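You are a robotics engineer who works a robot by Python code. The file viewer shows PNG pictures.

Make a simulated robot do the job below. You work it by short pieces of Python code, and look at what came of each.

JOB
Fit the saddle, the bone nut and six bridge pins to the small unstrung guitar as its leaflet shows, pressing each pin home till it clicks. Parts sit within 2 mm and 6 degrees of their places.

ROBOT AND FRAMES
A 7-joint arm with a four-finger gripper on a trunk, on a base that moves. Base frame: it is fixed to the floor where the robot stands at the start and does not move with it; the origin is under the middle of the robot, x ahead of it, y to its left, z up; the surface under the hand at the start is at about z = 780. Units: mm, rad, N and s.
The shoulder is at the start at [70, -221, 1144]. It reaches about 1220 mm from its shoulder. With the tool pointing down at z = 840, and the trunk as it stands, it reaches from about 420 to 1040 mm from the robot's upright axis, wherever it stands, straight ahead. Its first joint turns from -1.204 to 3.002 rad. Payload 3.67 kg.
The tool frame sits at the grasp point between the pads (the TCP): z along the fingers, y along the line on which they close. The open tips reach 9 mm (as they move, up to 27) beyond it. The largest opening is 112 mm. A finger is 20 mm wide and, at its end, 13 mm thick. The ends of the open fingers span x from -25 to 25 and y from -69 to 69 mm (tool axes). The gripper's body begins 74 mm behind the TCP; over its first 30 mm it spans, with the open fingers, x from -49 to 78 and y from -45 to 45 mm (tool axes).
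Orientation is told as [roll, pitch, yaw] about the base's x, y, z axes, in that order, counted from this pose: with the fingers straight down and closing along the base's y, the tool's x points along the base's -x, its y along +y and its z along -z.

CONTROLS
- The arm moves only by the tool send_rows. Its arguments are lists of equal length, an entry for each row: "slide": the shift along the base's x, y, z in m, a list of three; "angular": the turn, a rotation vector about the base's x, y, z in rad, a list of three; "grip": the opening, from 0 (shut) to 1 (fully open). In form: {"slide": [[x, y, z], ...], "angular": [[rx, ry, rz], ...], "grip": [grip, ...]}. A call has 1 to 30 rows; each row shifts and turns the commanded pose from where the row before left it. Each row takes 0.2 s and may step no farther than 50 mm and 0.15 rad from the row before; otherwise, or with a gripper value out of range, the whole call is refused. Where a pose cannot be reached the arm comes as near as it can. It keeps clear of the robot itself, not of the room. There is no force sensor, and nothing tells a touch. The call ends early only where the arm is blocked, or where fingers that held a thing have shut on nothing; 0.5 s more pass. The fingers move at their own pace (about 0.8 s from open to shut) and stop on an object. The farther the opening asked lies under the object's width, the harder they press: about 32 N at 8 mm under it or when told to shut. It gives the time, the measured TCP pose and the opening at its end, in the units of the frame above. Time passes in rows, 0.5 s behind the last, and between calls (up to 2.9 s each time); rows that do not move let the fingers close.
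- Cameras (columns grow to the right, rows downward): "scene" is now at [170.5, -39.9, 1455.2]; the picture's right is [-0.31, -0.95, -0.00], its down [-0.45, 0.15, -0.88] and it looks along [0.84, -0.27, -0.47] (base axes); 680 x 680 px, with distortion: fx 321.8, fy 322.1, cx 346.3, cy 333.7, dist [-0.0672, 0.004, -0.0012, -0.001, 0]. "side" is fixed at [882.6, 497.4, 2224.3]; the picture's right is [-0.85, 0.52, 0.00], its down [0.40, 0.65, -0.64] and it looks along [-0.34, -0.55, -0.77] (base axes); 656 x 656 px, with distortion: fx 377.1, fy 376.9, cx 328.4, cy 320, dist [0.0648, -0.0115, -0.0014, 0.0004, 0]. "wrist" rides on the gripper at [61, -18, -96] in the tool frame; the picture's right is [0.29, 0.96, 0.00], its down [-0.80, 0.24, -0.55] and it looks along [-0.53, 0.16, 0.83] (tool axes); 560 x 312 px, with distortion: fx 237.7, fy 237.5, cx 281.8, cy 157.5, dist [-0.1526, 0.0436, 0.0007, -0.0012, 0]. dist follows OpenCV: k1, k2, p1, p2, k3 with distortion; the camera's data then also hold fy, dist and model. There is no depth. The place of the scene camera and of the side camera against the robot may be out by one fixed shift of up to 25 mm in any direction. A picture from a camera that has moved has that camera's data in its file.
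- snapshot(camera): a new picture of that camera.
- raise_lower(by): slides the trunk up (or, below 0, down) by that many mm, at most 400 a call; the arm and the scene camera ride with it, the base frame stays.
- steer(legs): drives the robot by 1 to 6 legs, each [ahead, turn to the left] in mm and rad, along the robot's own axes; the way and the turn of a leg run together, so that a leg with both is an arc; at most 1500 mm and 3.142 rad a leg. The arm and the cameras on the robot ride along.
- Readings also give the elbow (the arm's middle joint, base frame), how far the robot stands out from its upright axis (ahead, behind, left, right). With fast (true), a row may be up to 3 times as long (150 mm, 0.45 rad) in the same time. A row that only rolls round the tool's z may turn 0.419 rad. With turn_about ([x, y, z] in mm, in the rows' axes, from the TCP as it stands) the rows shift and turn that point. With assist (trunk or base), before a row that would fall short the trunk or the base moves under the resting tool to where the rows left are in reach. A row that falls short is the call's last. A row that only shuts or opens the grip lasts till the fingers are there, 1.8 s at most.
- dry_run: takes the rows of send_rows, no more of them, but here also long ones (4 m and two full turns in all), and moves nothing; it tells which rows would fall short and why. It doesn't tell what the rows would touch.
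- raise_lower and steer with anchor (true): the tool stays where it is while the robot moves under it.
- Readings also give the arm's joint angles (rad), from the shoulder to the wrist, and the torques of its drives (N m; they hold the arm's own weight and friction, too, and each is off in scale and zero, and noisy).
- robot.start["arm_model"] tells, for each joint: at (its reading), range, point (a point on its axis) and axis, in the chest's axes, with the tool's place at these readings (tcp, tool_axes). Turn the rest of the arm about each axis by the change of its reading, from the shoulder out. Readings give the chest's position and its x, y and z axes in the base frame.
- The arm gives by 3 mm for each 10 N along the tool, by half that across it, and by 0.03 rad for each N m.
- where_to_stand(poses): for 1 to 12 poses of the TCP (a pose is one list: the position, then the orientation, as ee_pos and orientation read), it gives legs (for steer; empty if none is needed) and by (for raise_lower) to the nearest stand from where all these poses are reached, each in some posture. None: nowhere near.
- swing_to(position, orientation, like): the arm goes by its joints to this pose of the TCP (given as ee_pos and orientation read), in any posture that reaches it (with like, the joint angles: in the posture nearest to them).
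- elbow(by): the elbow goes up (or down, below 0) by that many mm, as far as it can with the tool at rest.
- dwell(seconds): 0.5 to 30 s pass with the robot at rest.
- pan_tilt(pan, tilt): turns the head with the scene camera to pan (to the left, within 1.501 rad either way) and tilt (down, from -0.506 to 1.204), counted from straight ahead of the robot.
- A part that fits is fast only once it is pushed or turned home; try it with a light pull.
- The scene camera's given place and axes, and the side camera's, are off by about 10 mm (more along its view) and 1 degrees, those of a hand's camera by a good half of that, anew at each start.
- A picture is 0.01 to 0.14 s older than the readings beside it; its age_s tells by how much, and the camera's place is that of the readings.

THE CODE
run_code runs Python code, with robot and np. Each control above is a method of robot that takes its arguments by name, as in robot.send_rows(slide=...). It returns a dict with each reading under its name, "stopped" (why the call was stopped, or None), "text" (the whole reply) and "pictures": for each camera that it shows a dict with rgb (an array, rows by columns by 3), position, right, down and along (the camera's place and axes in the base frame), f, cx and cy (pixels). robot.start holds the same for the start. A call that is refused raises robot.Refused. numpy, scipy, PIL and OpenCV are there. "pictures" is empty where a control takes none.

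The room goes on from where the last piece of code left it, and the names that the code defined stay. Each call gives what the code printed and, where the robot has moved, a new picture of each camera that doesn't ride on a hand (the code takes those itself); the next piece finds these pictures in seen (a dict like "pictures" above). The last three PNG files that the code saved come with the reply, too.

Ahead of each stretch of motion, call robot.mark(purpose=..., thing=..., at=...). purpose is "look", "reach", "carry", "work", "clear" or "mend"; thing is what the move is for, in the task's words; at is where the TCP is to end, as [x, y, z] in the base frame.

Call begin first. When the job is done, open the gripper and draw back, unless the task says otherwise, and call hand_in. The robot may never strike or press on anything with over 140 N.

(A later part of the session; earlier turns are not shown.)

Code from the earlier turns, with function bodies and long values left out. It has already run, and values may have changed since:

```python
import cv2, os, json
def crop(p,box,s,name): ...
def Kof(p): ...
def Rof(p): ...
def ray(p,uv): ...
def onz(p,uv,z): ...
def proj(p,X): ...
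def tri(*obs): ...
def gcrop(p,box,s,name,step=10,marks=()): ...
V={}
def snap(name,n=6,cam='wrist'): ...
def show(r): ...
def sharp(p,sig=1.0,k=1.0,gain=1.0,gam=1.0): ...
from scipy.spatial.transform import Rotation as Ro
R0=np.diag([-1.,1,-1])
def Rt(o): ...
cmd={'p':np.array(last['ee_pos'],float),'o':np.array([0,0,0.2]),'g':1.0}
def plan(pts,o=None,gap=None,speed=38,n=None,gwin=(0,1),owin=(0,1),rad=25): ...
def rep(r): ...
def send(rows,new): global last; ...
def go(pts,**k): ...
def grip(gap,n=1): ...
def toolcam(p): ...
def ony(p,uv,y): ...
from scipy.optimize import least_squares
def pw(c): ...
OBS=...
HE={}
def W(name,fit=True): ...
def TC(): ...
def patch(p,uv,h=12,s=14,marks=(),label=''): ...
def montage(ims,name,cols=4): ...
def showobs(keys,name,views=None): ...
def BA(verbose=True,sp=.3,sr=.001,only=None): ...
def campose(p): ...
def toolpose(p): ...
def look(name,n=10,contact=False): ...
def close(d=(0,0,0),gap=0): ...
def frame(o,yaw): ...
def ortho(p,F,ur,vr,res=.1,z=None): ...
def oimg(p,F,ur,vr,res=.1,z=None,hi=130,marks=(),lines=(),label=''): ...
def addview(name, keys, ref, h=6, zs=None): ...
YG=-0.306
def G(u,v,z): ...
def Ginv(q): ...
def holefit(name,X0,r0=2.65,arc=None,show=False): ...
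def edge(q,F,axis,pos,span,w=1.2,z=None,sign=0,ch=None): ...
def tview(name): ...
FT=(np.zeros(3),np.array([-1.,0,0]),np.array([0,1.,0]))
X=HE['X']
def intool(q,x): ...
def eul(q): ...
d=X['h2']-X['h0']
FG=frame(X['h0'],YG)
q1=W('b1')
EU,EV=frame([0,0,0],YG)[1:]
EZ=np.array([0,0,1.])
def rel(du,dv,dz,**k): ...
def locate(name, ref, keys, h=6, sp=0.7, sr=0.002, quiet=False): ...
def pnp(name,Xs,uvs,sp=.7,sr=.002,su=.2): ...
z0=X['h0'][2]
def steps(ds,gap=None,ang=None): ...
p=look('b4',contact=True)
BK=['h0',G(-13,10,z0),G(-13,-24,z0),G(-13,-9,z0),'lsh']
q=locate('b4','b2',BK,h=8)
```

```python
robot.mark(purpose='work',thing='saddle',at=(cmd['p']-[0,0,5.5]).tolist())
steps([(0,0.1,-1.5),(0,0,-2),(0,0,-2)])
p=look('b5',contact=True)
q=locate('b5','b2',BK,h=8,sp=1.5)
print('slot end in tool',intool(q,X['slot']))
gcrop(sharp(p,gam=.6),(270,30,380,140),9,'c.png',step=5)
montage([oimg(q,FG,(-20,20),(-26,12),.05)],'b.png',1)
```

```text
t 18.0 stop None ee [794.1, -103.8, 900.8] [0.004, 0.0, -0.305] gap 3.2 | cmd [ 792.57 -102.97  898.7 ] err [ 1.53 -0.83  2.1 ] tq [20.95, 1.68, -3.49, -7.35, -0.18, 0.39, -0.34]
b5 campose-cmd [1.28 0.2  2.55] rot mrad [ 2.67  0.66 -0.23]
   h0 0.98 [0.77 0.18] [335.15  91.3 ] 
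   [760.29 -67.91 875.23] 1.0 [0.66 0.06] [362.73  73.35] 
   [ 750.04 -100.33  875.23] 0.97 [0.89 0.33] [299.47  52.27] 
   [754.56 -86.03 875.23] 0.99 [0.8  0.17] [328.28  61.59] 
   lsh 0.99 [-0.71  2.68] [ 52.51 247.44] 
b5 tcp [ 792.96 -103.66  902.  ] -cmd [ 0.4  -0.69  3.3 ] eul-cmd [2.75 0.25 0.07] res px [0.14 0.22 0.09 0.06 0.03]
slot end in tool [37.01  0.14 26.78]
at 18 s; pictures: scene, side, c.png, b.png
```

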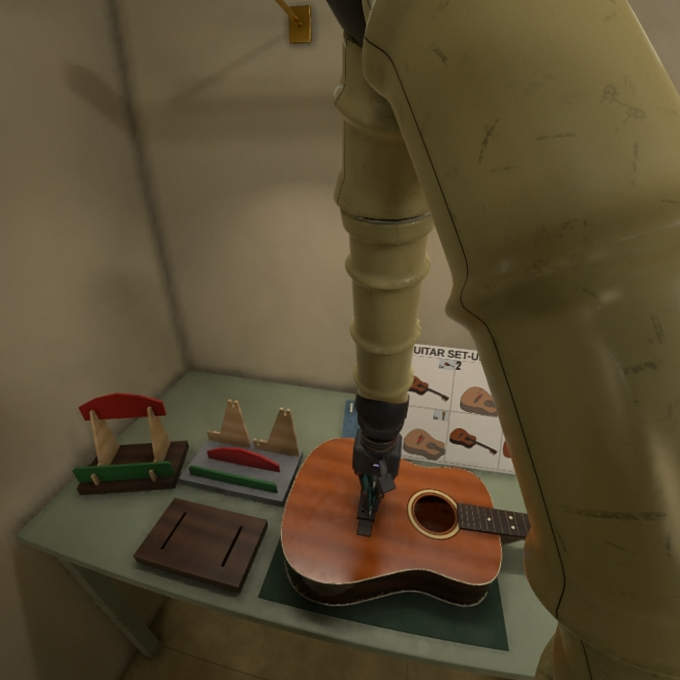

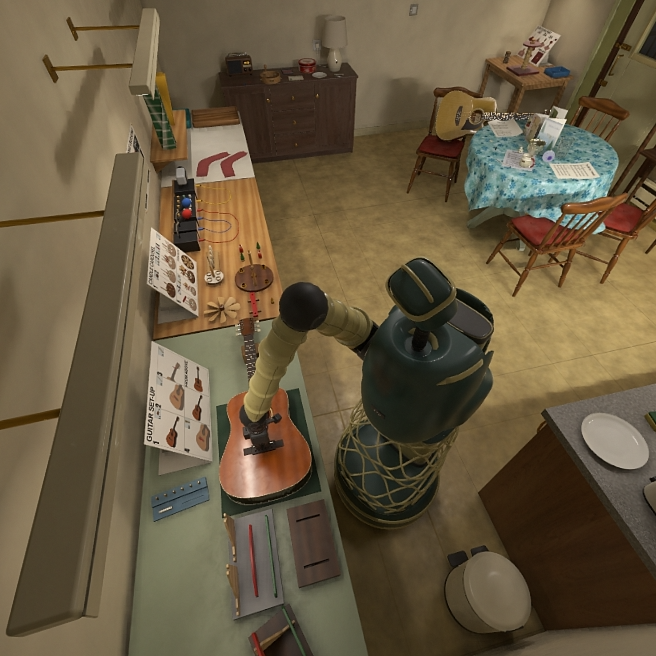

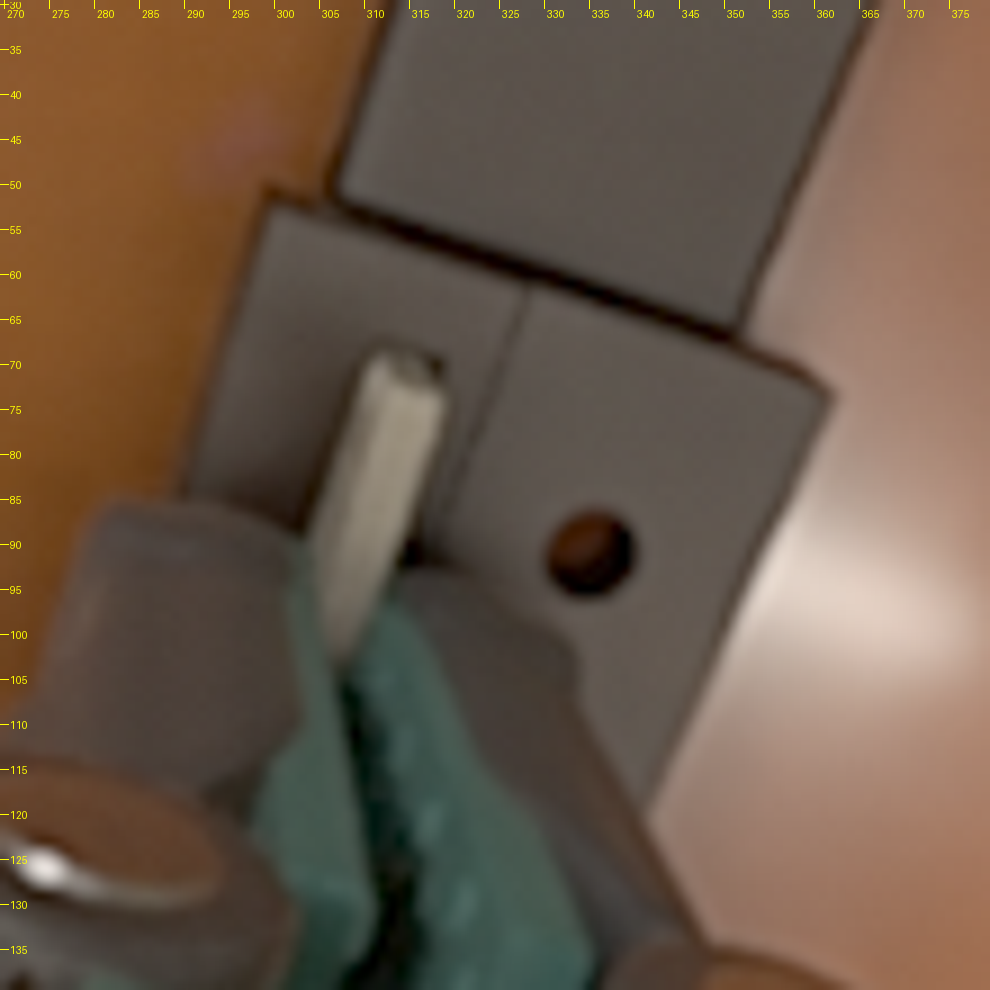

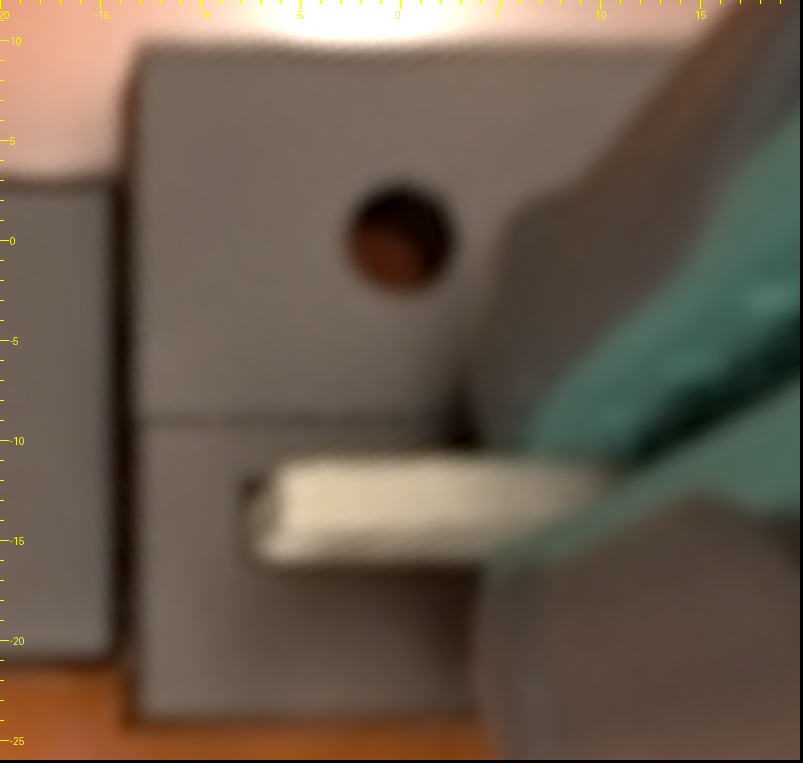

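```python
steps([(0,0,-2),(0,0,-2)])
p=look('b6',contact=True)
q=locate('b6','b5',BK,h=8,sp=1.5)
print('slot end in tool',intool(q,X['slot']))
montage([oimg(tview(n),FT,(-45,-15),(-15,15),.05,z=19.2,hi=200,label=n) for n in('b5','b6')],'b.png')
for n in ('b1','b2'):
    f,us,vs=ortho(W(n),FG,(-7,-4.5),(-18,-10),.25);print(n,Ginv(W(n)['position']));print(dict(zip(np.round(vs,2).tolist(),np.round(f.mean((1,2)),0).tolist())))
```

```text
t 18.7 stop None ee [794.1, -103.7, 900.8] [0.004, 0.0, -0.305] gap 3.2 | cmd [ 792.57 -102.97  894.7 ] err [ 1.53 -0.73  6.1 ] tq [16.12, 3.14, -2.28, -3.79, -0.19, 0.39, -0.39]
b6 campose-cmd [1.25 0.29 6.5 ] rot mrad [ 2.49 -0.01 -0.22]
   h0 1.0 [0.71 0.24] [335.11  91.23] 
   [760.29 -67.91 875.23] 1.0 [0.77 0.18] [362.78  73.62] 
   [ 750.04 -100.33  875.23] 1.0 [0.84 0.39] [299.41  52.18] 
   [754.56 -86.03 875.23] 1.0 [0.8  0.28] [328.35  61.63] 
   lsh 1.0 [-0.54  2.5 ] [ 52.43 247.49] 
b6 tcp [ 792.98 -103.63  901.84] -cmd [ 0.41 -0.66  7.14] eul-cmd [ 2.67 -0.04  0.13] res px [0.04 0.02 0.02 0.02 0.02]
slot end in tool [37.02  0.1  26.61]
b1 [ -8.4    2.01 162.91]
{-10.0: 51.0, -10.25: 52.0, -10.5: 53.0, -10.75: 54.0, -11.0: 54.0, -11.25: 53.0, -11.5: 50.0, -11.75: 46.0, -12.0: 41.0, -12.25: 37.0, -12.5: 34.0, -12.75: 32.0, -13.0: 31.0, -13.25: 31.0, -13.5: 31.0, -13.75: 31.0, -14.0: 31.0, -14.25: 31.0, -14.5: 30.0, -14.75: 28.0, -15.0: 25.0, -15.25: 23.0, -15.5: 23.0, -15.75: 28.0, -16.0: 35.0, -16.25: 43.0, -16.5: 50.0, -16.75: 54.0, -17.0: 56.0, -17.25: 56.0, -17.5: 56.0, -17.75: 56.0}
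b2 [-26.22 -37.2  133.47]
{-10.0: 42.0, -10.25: 43.0, -10.5: 44.0, -10.75: 44.0, -11.0: 44.0, -11.25: 42.0, -11.5: 39.0, -11.75: 34.0, -12.0: 28.0, -12.25: 21.0, -12.5: 17.0, -12.75: 16.0, -13.0: 17.0, -13.25: 20.0, -13.5: 22.0, -13.75: 23.0, -14.0: 24.0, -14.25: 24.0, -14.5: 24.0, -14.75: 24.0, -15.0: 24.0, -15.25: 25.0, -15.5: 25.0, -15.75: 26.0, -16.0: 29.0, -16.25: 32.0, -16.5: 34.0, -16.75: 36.0, -17.0: 37.0, -17.25: 37.0, -17.5: 37.0, -17.75: 36.0}
at 19 s; pictures: scene, side, b.png
```

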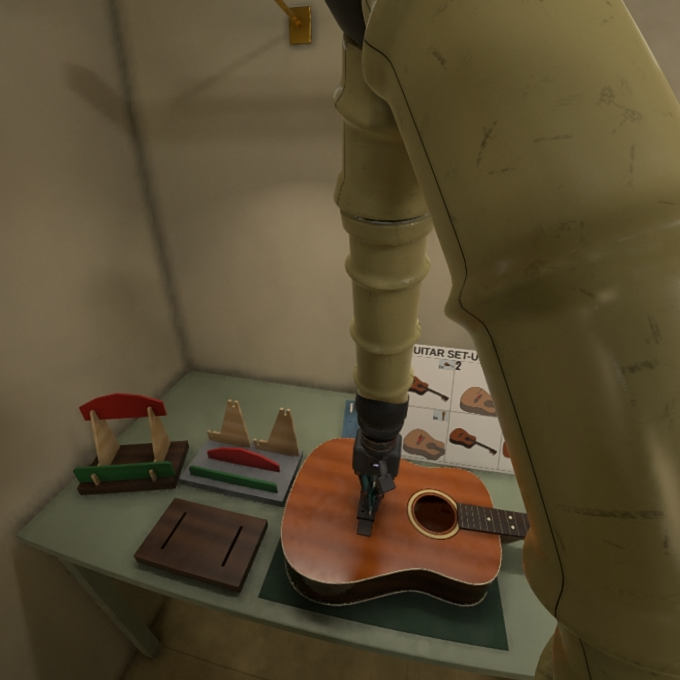

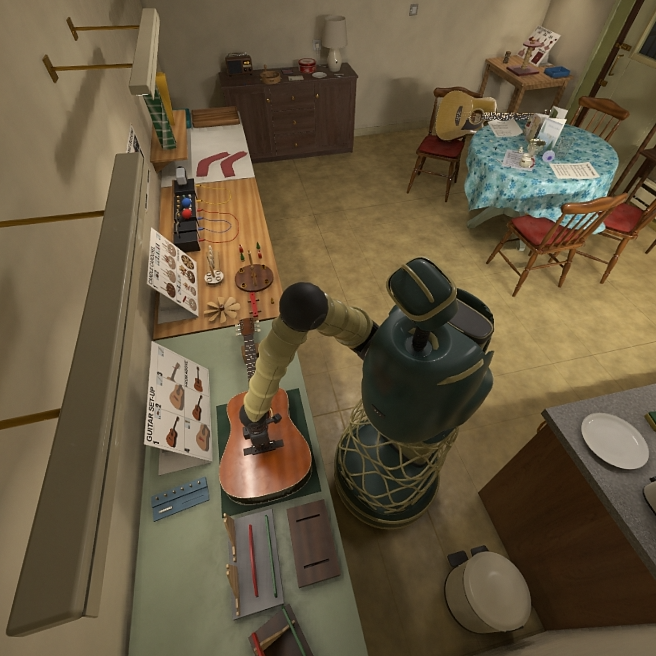

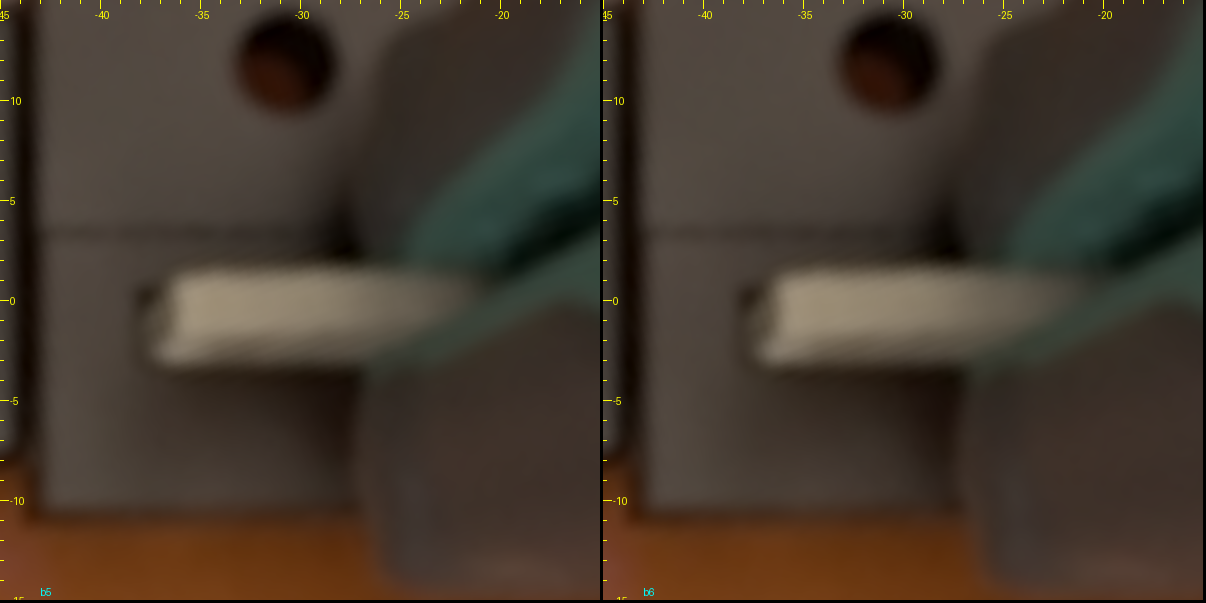

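```python
robot.mark(purpose='work',thing='saddle',at=(cmd['p']+[0,0,9.3]).tolist())
steps([(0,0,4),(0,0,3.5),(0,0,1.8)])
p=look('b7',contact=True)
q=locate('b7','b5',BK,h=8,sp=1.5)
print('slot end in tool',intool(q,X['slot']))
montage([oimg(tview(n),FT,(-45,-15),(-15,15),.05,z=19.2,hi=200,label=n) for n in('b5','b7')],'b.png')
```

```text
t 19.6 stop None ee [794.1, -103.1, 903.9] [0.001, 0.0, -0.307] gap 3.2 | cmd [ 792.57 -102.97  904.  ] err [ 1.53 -0.13 -0.1 ] tq [23.01, 1.89, -3.49, -9.2, -0.22, 0.09, -0.31]
b7 campose-cmd [ 0.02 -0.46  0.48] rot mrad [-0.24  0.25 -0.02]
   h0 1.0 [0.97 0.24] [334.05  90.97] 
   [760.29 -67.91 875.23] 1.0 [0.98 0.3 ] [361.25  73.68] 
   [ 750.04 -100.33  875.23] 0.99 [0.92 0.23] [298.85  52.61] 
   [754.56 -86.03 875.23] 0.99 [0.93 0.23] [327.27  61.89] 
   lsh 1.0 [ 2.51 -2.15] [ 53.75 246.61] 
b7 tcp [ 792.54 -103.45  903.62] -cmd [-0.03 -0.48 -0.38] eul-cmd [ 1.6   1.32 -0.15] res px [0.06 0.03 0.08 0.02 0.04]
slot end in tool [36.51  0.08 28.45]
at 20 s; pictures: scene, side, b.png
```

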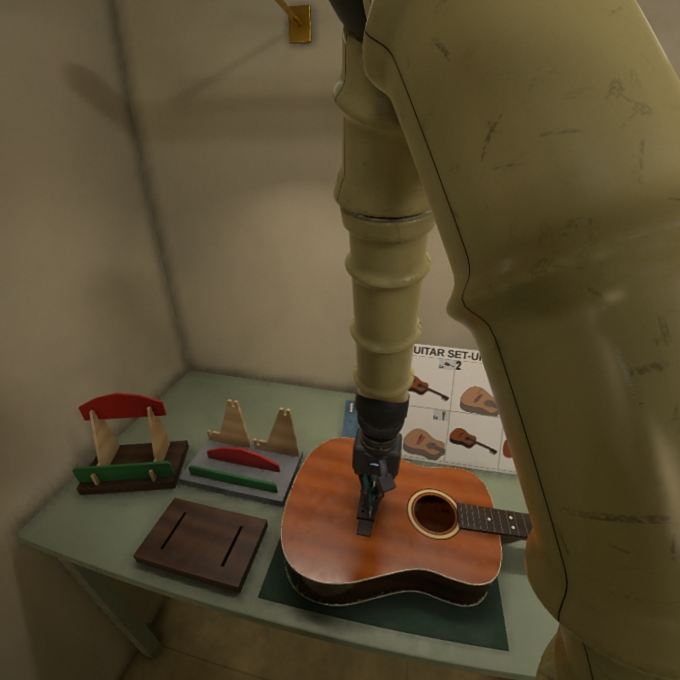

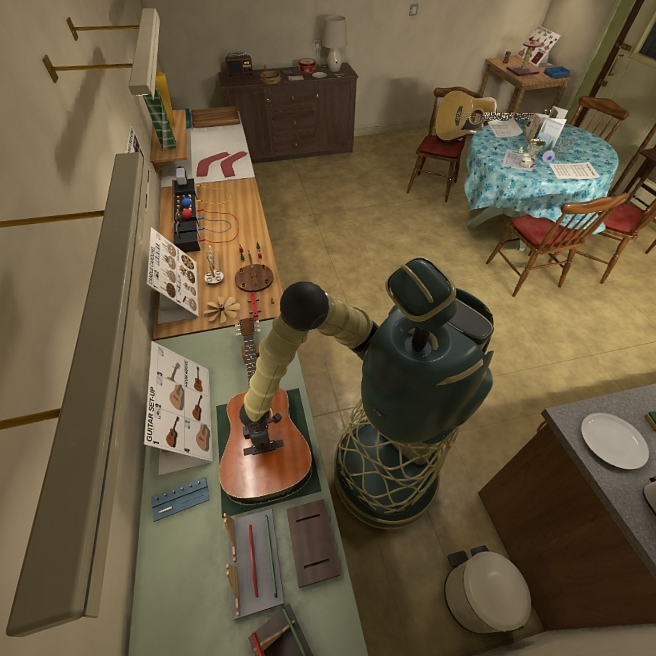

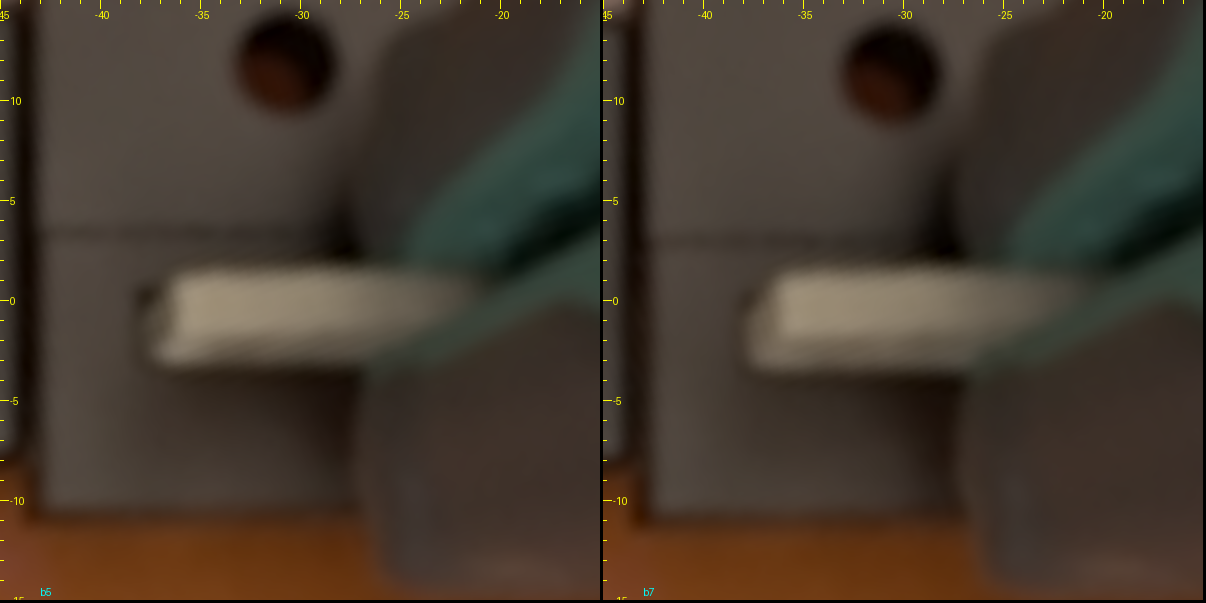

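```python
robot.mark(purpose='work',thing='saddle',at=[792.9,-103.1,901.5])
steps([(0.3,0,-2.5),(0,0,-5.5),(0,0,-5.5)])
p=look('b8',contact=True)
q=locate('b8','b5',BK,h=8,sp=1.5)
print('slot end in tool',intool(q,X['slot']))
montage([oimg(tview(n),FT,(-45,-15),(-15,15),.05,z=19.2,hi=200,label=n) for n in('b5','b8')],'b.png')
```

```text
t 20.4 stop None ee [793.6, -104.1, 901.1] [0.0, 0.0, -0.307] gap 3.2 | cmd [ 792.85 -103.06  890.5 ] err [ 0.75 -1.04 10.6 ] tq [14.19, 2.51, -1.55, -0.88, -0.11, 0.36, -0.3]
b8 campose-cmd [-0.04 -0.76 10.3 ] rot mrad [-1.76 -0.    2.46]
   h0 0.99 [ 0.12 -1.3 ] [333.87  91.64] 
   [760.29 -67.91 875.23] 1.0 [ 0.18 -1.37] [361.55  74.03] 
   [ 750.04 -100.33  875.23] 0.99 [ 0.39 -1.12] [298.11  52.89] 
   [754.56 -86.03 875.23] 0.99 [ 0.29 -1.25] [327.02  62.19] 
   lsh 0.99 [ 0.54 -0.89] [ 52.11 247.62] 
b8 tcp [ 792.78 -102.94  901.72] -cmd [-0.08  0.12 11.22] eul-cmd [0.75 1.01 0.16] res px [0.1  0.08 0.15 0.02 0.04]
slot end in tool [36.59 -0.44 26.54]
at 20 s; pictures: scene, side, b.png
```

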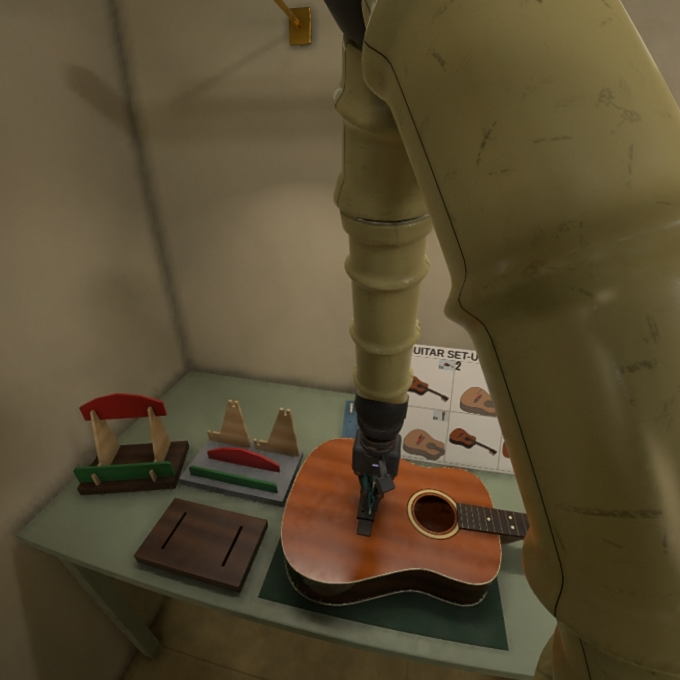

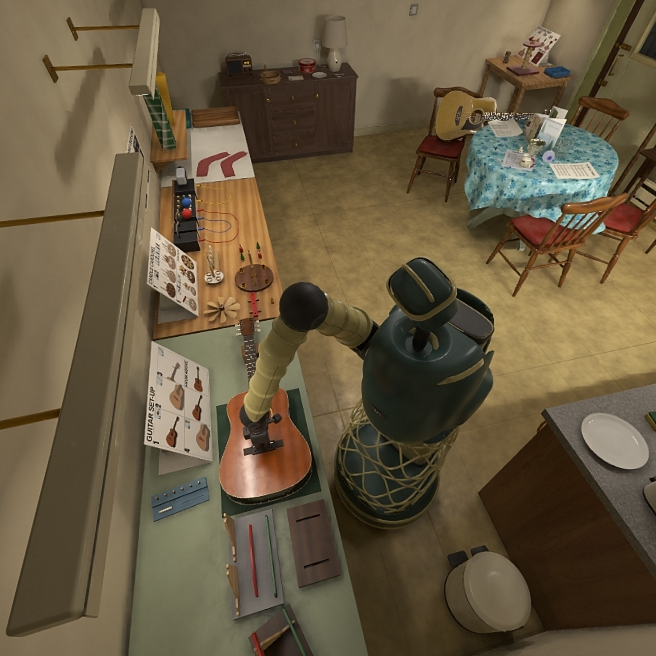

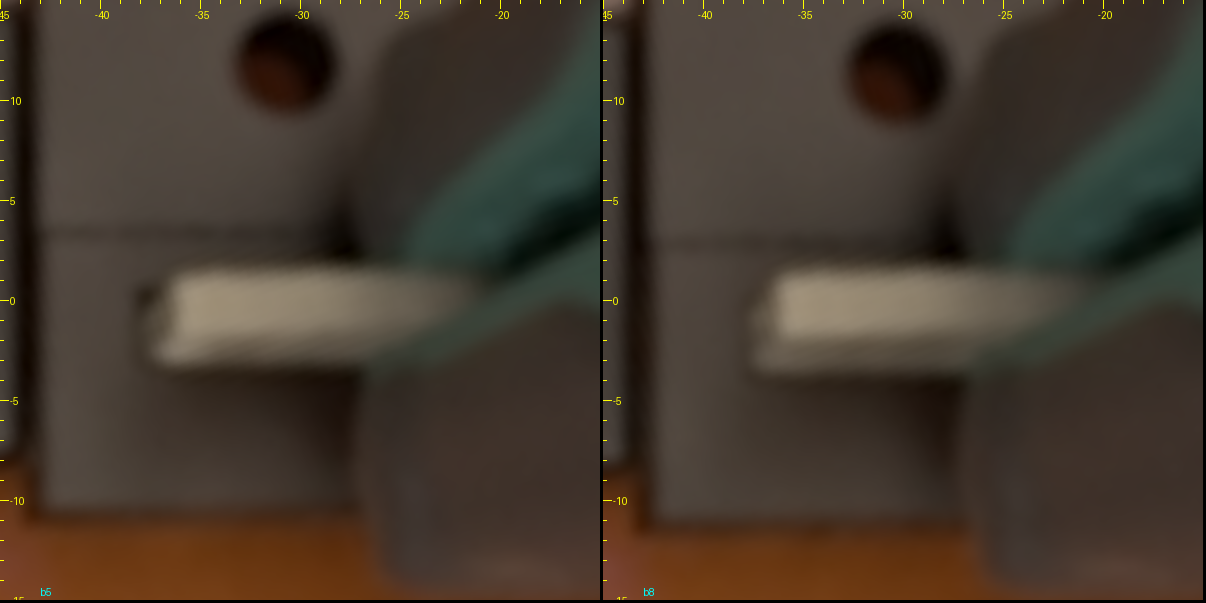

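```python
robot.mark(purpose='clear',thing='saddle',at=[792.9,-103.2,904])
steps([(0.2,-.1,6),(0,0,5.2),(0,0,.6),(0,0,1.7)],gap=[0,0,14,14])
p=look('b9',contact=False)
q=locate('b9','b5',BK,h=8,sp=1.5)
q8=W('b8')
montage([oimg(W(n),FG,(-15,75),(-26,2),.1,z=z0+7.2,hi=200,label=n) for n in('b5','b8','b9')],'b.png',1)
gcrop(sharp(p,gam=.6),(255,40,375,200),7,'c.png',step=5)
for n in('b5','b8','b9'):
    q=W(n);print(n,edge(q,FG,'u',-7.3,(-14.8,-13.2),z=z0+7.2,sign=1),edge(q,FG,'v',-12.5,(-5,2),z=z0+7.2,sign=-1),edge(q,FG,'v',-15.5,(-5,2),z=z0+7.2,sign=1,w=.9))
print(edge(q,FG,'u',64.7,(-14.8,-13.2),z=z0+7.2,sign=-1,w=3),edge(q,FG,'v',-12.5,(55,62),z=z0+7.2,sign=-1))
```

```text
t 21.6 stop None ee [794.3, -103.4, 902.9] [0.0, 0.0, -0.307] gap 13.8 | cmd [ 793.01 -103.22  904.  ] err [ 1.29 -0.18 -1.1 ] tq [23.94, 1.3, -3.57, -9.08, -0.25, 0.08, -0.33]
b9 campose-cmd [ 0.42  0.24 -0.29] rot mrad [ 1.2  -0.21  0.27]
   h0 0.9 [0.66 0.36] [334.48  90.37] 
   [760.29 -67.91 875.23] 1.0 [0.42 0.42] [361.93  72.48] 
   [ 750.04 -100.33  875.23] 0.99 [0.51 0.68] [299.76  51.47] 
   [754.56 -86.03 875.23] 0.97 [0.46 0.58] [328.16  60.73] 
   lsh 0.99 [0.72 0.36] [ 54.09 246.06] 
b9 tcp [ 793.03 -103.83  903.86] -cmd [ 0.02 -0.61 -0.14] eul-cmd [ 1.21  0.97 -0.07] res px [0.37 0.12 0.21 0.1  0.03]
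b5 -7.31 -12.65 -15.78
b8 -7.69 -12.09 -15.24
b9 -7.73 -12.25 -15.46
63.59 -12.23
at 22 s; pictures: scene, side, b.png, c.png
```

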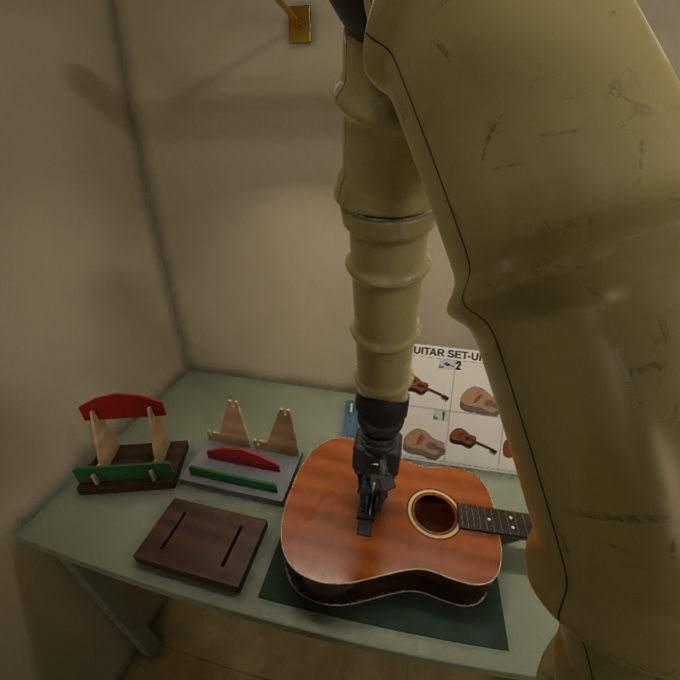

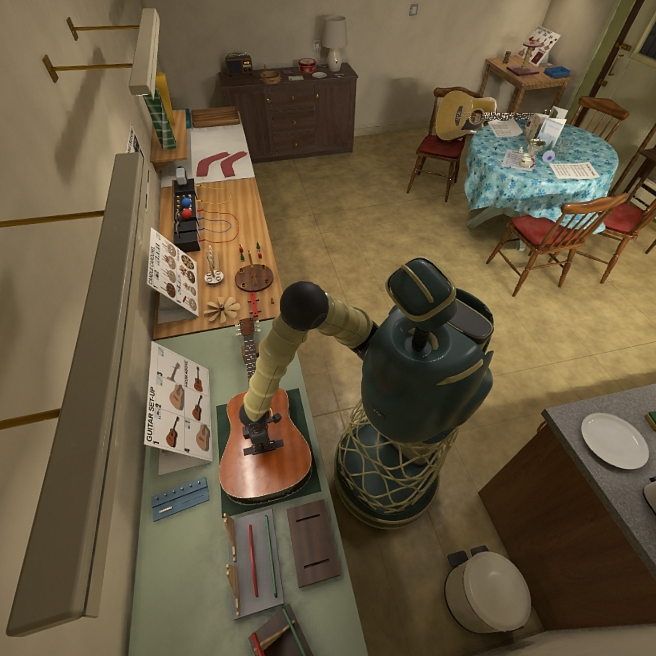

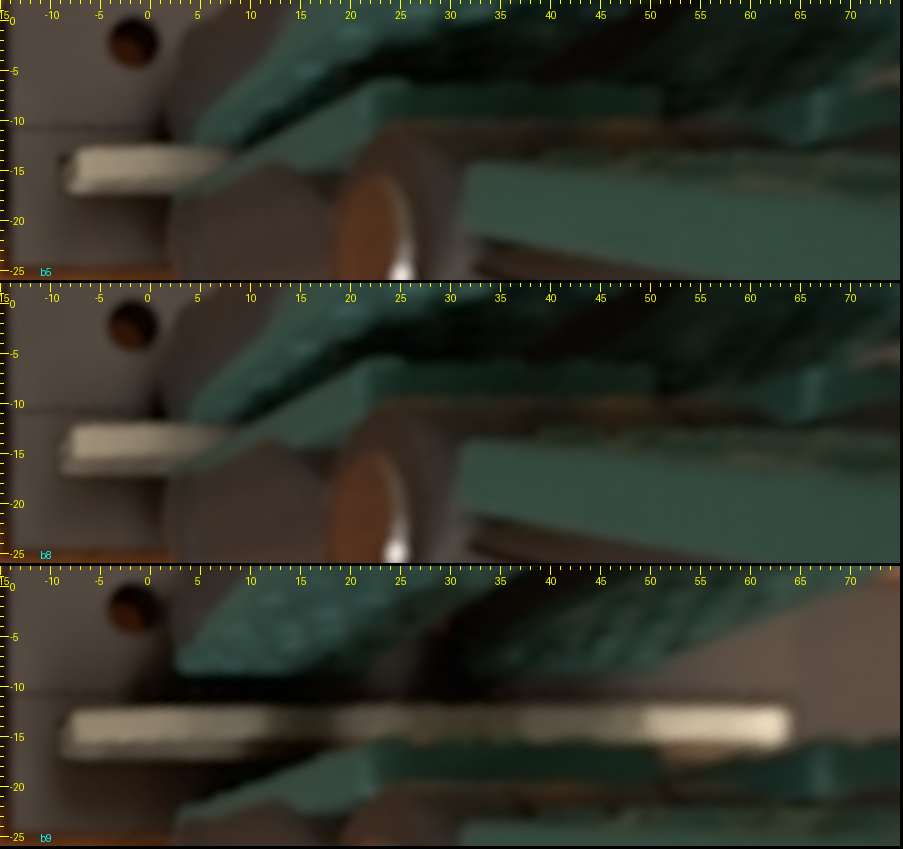

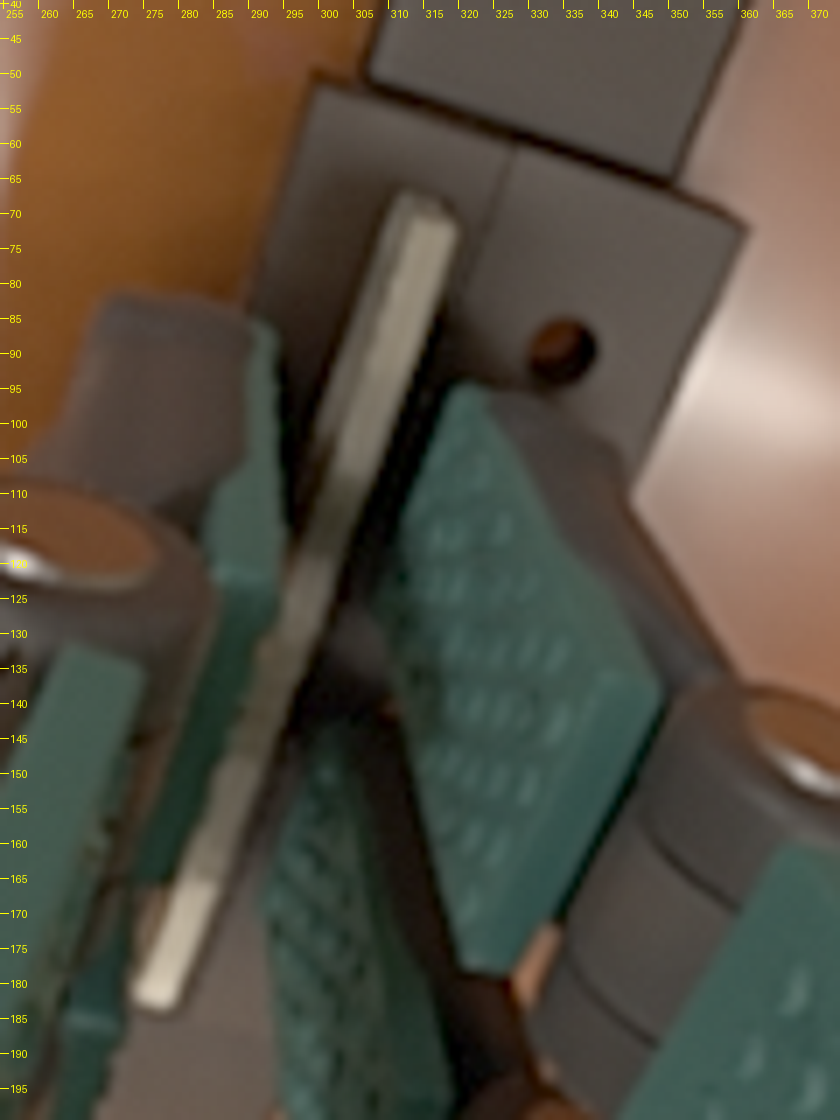

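```python
def sadlen(n,z):
    q=tview(n)
    yc=(edge(q,FT,'v',1.5,(-34,-28),z=z,sign=-1,w=2))-1.6
    a=edge(q,FT,'u',-36.3,(yc-.8,yc+.8),z=z,sign=1,w=1.5);b=edge(q,FT,'u',35.5,(yc-.8,yc+.8),z=z,sign=-1,w=3,ch=0);return yc,a,b,b-a
for n in('t3','b9'):
    r=sadlen(n,21);print(n,r,'top z in tool if 72 long:',(21+93.44)*72/r[3]-93.44)
print('t3-t4 dz',W('t3')['tp'][2]-W('t4')['tp'][2],' b9-b5 dz',W('b9')['tp'][2]-W('b5')['tp'][2])
# finger kinematics from the knuckle discs
montage([patch(V[n],uv,20,7,label=n) for n,uv in(('drive',(75,98)),('b1',(217,104)),('t1',(244,111)),('t3',(263,116)),('b5',(280,122)),('drive',(500,210)),('b1',(407,158)),('t1',(387,152)),('t3',(373,147)),('b5',(360,145)))],'a.png',5)
```

```text
t3 (1.19, -35.87, 36.29, 72.16) top z in tool if 72 long: 20.746252771618643
b9 (0.3799999999999999, -36.88, 34.25, 71.13) top z in tool if 72 long: 22.39973007169972
t3-t4 dz 1.0337059687304873  b9-b5 dz 1.86833653724932
at 22 s; pictures: a.png
```

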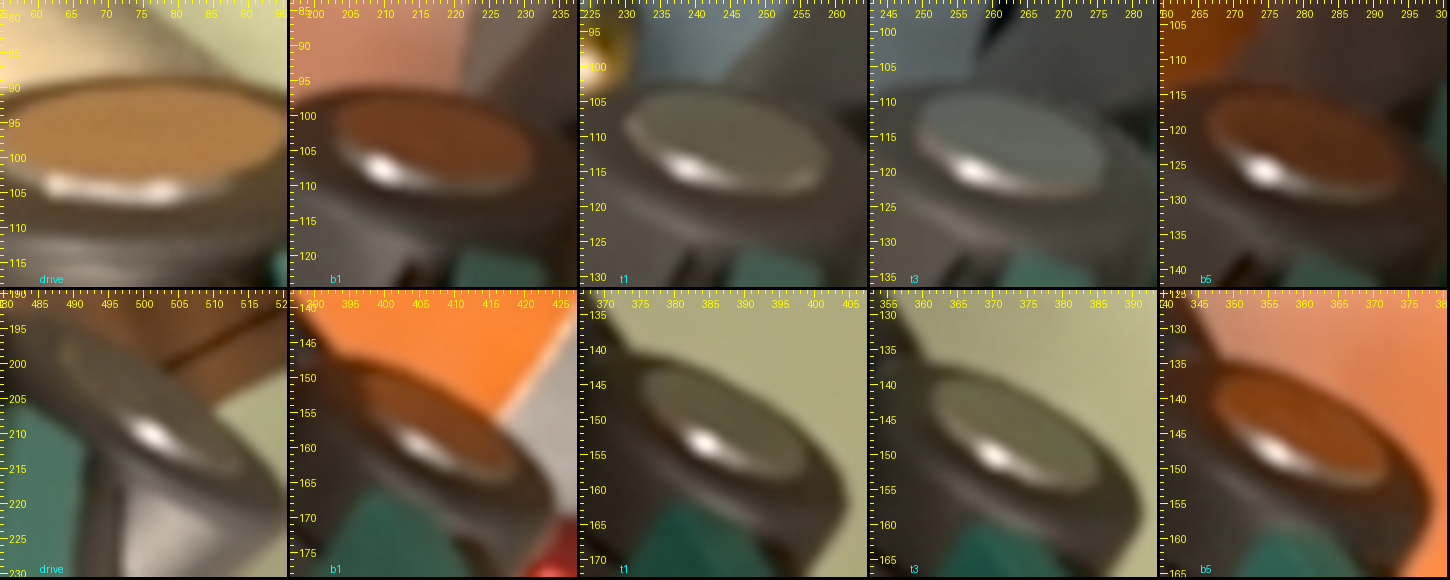

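```python
def onx(p,uv,x):
    o,d=ray(p,uv); return o+d*(x-o[0])/d[0]
for g,l,r in ((112,(75.5,97.5),(500.5,206.5)),(44.3,(217,104.5),(406.5,157.5)),(26.4,(244,111),(386.5,150.7)),(13.8,(263,116.5),(373,147)),(3.2,(280,122),(359.5,144.3))):
    a,b=onx(TC(),l,26),onx(TC(),r,26);print(g,a,b,(b[1]-a[1]-g)/2,(a[2]+b[2])/2)
print([onx(TC(),uv,24.85) for uv in((320.8,94.2),(292.8,86.5))])
```

```text
112 [ 26.   -69.1  -39.57] [ 26.    68.07 -40.45] 12.581874546095108 -40.01067832338833
44.3 [ 26.   -35.37 -22.62] [ 26.    34.25 -23.09] 12.659796716594975 -22.8565639845435
26.4 [ 26.   -26.64 -22.24] [ 26.    25.66 -22.32] 12.94735304112054 -22.278803715862054
13.8 [ 26.   -20.32 -22.61] [ 26.    19.84 -22.53] 13.181420071719431 -22.56663809308619
3.2 [ 26.   -14.61 -23.33] [ 26.    14.05 -23.51] 12.729241126823226 -23.421885569500965
[array([24.85,  7.83, 27.78]), array([24.85, -7.75, 26.36])]
at 22 s; pictures: none, as the robot has not moved
```

```python
robot.mark(purpose='work',thing='saddle',at=[793,-103.2,903.5])
close()
p=look('b10',contact=True);q=locate('b10','b5',BK,h=8,sp=1.5,quiet=True)
steps([(0,0,-4.5),(0,0,-4.5)])
p=look('b11',contact=True);q=locate('b11','b5',BK,h=8,sp=1.5,quiet=True)
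steps([(0,0,5),(0,0,4.3),(0,0,1.8)])
p=look('b12',contact=True);q=locate('b12','b5',BK,h=8,sp=1.5,quiet=True)
montage([oimg(tview(n),FT,(-45,-20),(-15,15),.07,z=22,hi=200,label=n) for n in('b5','b10','b11','b12')],'b.png')
```

```text
t 22.2 stop None ee [794.7, -103.4, 903.1] [0.0, 0.0, -0.307] gap 3.0 | cmd [ 793.01 -103.22  904.  ] err [ 1.69 -0.18 -0.9 ] tq [23.08, 2.58, -3.41, -8.6, -0.17, 0.19, -0.39]
b10 campose-cmd [ 0.71  0.14 -0.19] rot mrad [ 1.2  -0.16  0.27]
b10 tcp [ 793.43 -103.8   904.26] -cmd [ 0.41 -0.58  0.26] eul-cmd [ 1.59  1.06 -0.35] res px [0.12 0.01 0.12 0.04 0.03]
t 22.9 stop None ee [794.6, -103.6, 902.8] [0.006, 0.001, -0.307] gap 3.0 | cmd [ 793.01 -103.22  895.  ] err [ 1.59 -0.38  7.8 ] tq [16.15, 1.93, -2.66, -0.19, -0.38, 0.0, -0.4]
b11 campose-cmd [ 1.85 -1.19  9.  ] rot mrad [ 4.27 -1.62 -0.06]
b11 tcp [ 793.34 -103.93  904.34] -cmd [ 0.32 -0.71  9.34] eul-cmd [ 5.08  0.22 -0.3 ] res px [0.05 0.06 0.02 0.01 0.01]
t 23.9 stop None ee [791.9, -104.5, 907.6] [0.003, -0.001, -0.305] gap 3.0 | cmd [ 793.01 -103.22  906.1 ] err [-1.11 -1.28  1.5 ] tq [23.13, 2.64, -3.48, -8.59, -0.23, 0.04, -0.4]
b12 campose-cmd [ 0.91 -1.38  0.91] rot mrad [ 1.6  -0.19 -0.75]
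b12 tcp [ 793.01 -104.18  906.6 ] -cmd [-0.   -0.96  0.5 ] eul-cmd [ 3.15  0.66 -0.19] res px [0.11 0.11 0.05 0.03 0.05]
at 24 s; pictures: scene, side, b.png
```

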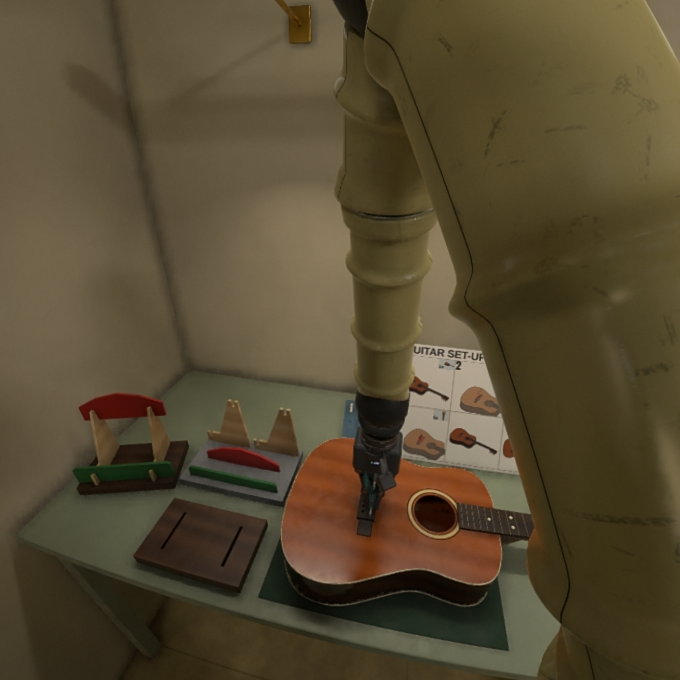

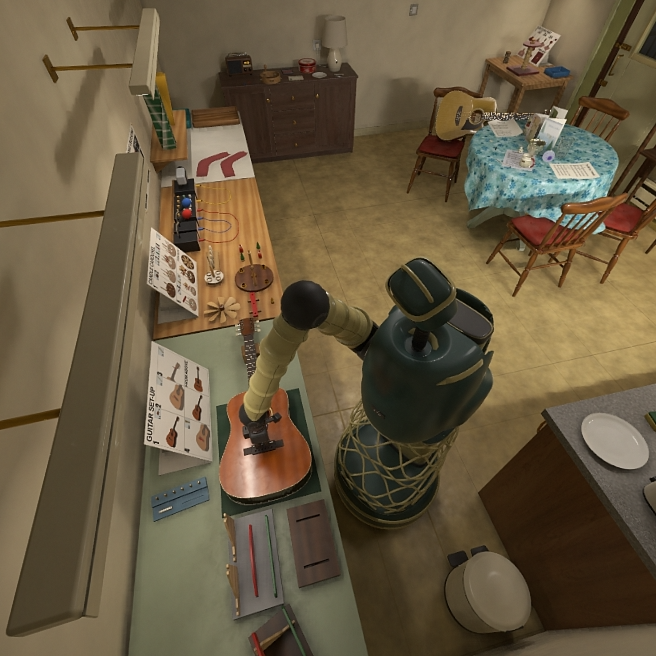

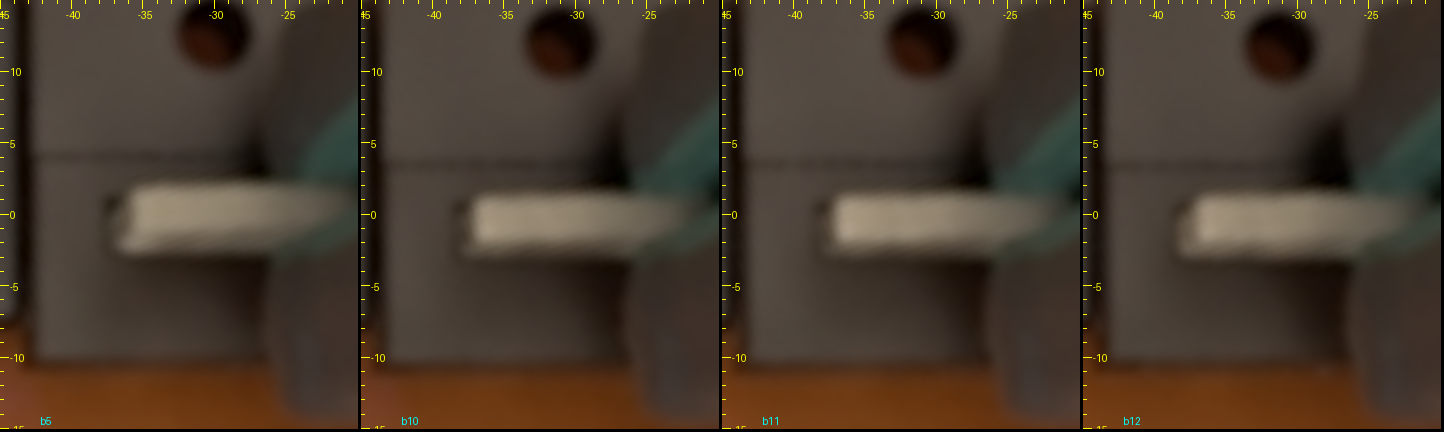

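```python
robot.mark(purpose='carry',thing='saddle',at=[793.4,-103.2,904])
steps([(0.3,0.2,-2),(0,0,-1.6),(0,0,0)],gap=[0,0,16])
p=look('b13',contact=True);q=locate('b13','b9',BK,h=8,sp=1.5,quiet=True)
r=sadlen('b13',21);print(r,'saddle top above bridge',q['tp'][2]-((21+93.44)*72/r[3]-93.44)-z0)
YT=-0.183;TU,TV=frame([0,0,0],YT)[1:]
print(X['nutnear'],X['nutfar'])
tgt=X['nutnear']+29*TU;tgt[2]=828
robot.mark(purpose='reach',thing='bone nut',at=tgt.tolist())
go([cmd['p']+[0,0,32],[1060,-108,925],tgt+[0,0,45],tgt],o=[0,0,YT],gap=20,owin=(.1,.8),gwin=(.1,.4),rad=40)
p=look('n1'); crop(p,(0,0,560,312),2,'a.png')
gcrop(sharp(p,gam=.7),(190,40,380,230),6,'b.png')
```

```text
t 24.7 stop None ee [793.9, -104.2, 903.2] [0.005, -0.001, -0.305] gap 16.0 | cmd [ 793.36 -103.12  902.5 ] err [ 0.54 -1.08  0.7 ] tq [23.34, 1.51, -3.3, -8.89, -0.14, 0.16, -0.35]
b13 campose-cmd [ 0.45 -1.84 -0.31] rot mrad [ 3.69  0.05 -0.02]
b13 tcp [ 793.52 -104.33  902.9 ] -cmd [ 0.16 -1.21  0.4 ] eul-cmd [4.18 0.04 0.53] res px [0.05 0.1  0.05 0.22 0.01]
(0.7199999999999998, -37.29, 34.4, 71.69) saddle top above bridge 6.174947000357747
[1147.67 -108.22  788.58] [1191.34 -115.89  788.58]
t 28.3 stop None ee [1178.6, -113.5, 827.0] [-0.003, 0.001, -0.183] gap 18.9 | cmd [1176.18 -113.49  828.  ] err [ 2.42 -0.01 -1.  ] tq [40.37, -3.54, -5.31, -18.3, -0.12, 0.16, -0.36]
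n1 campose-cmd [ 3.8  -0.15 -0.45] rot mrad [-3.86  3.55 -2.19]
at 28 s; pictures: scene, side, a.png, b.png
```

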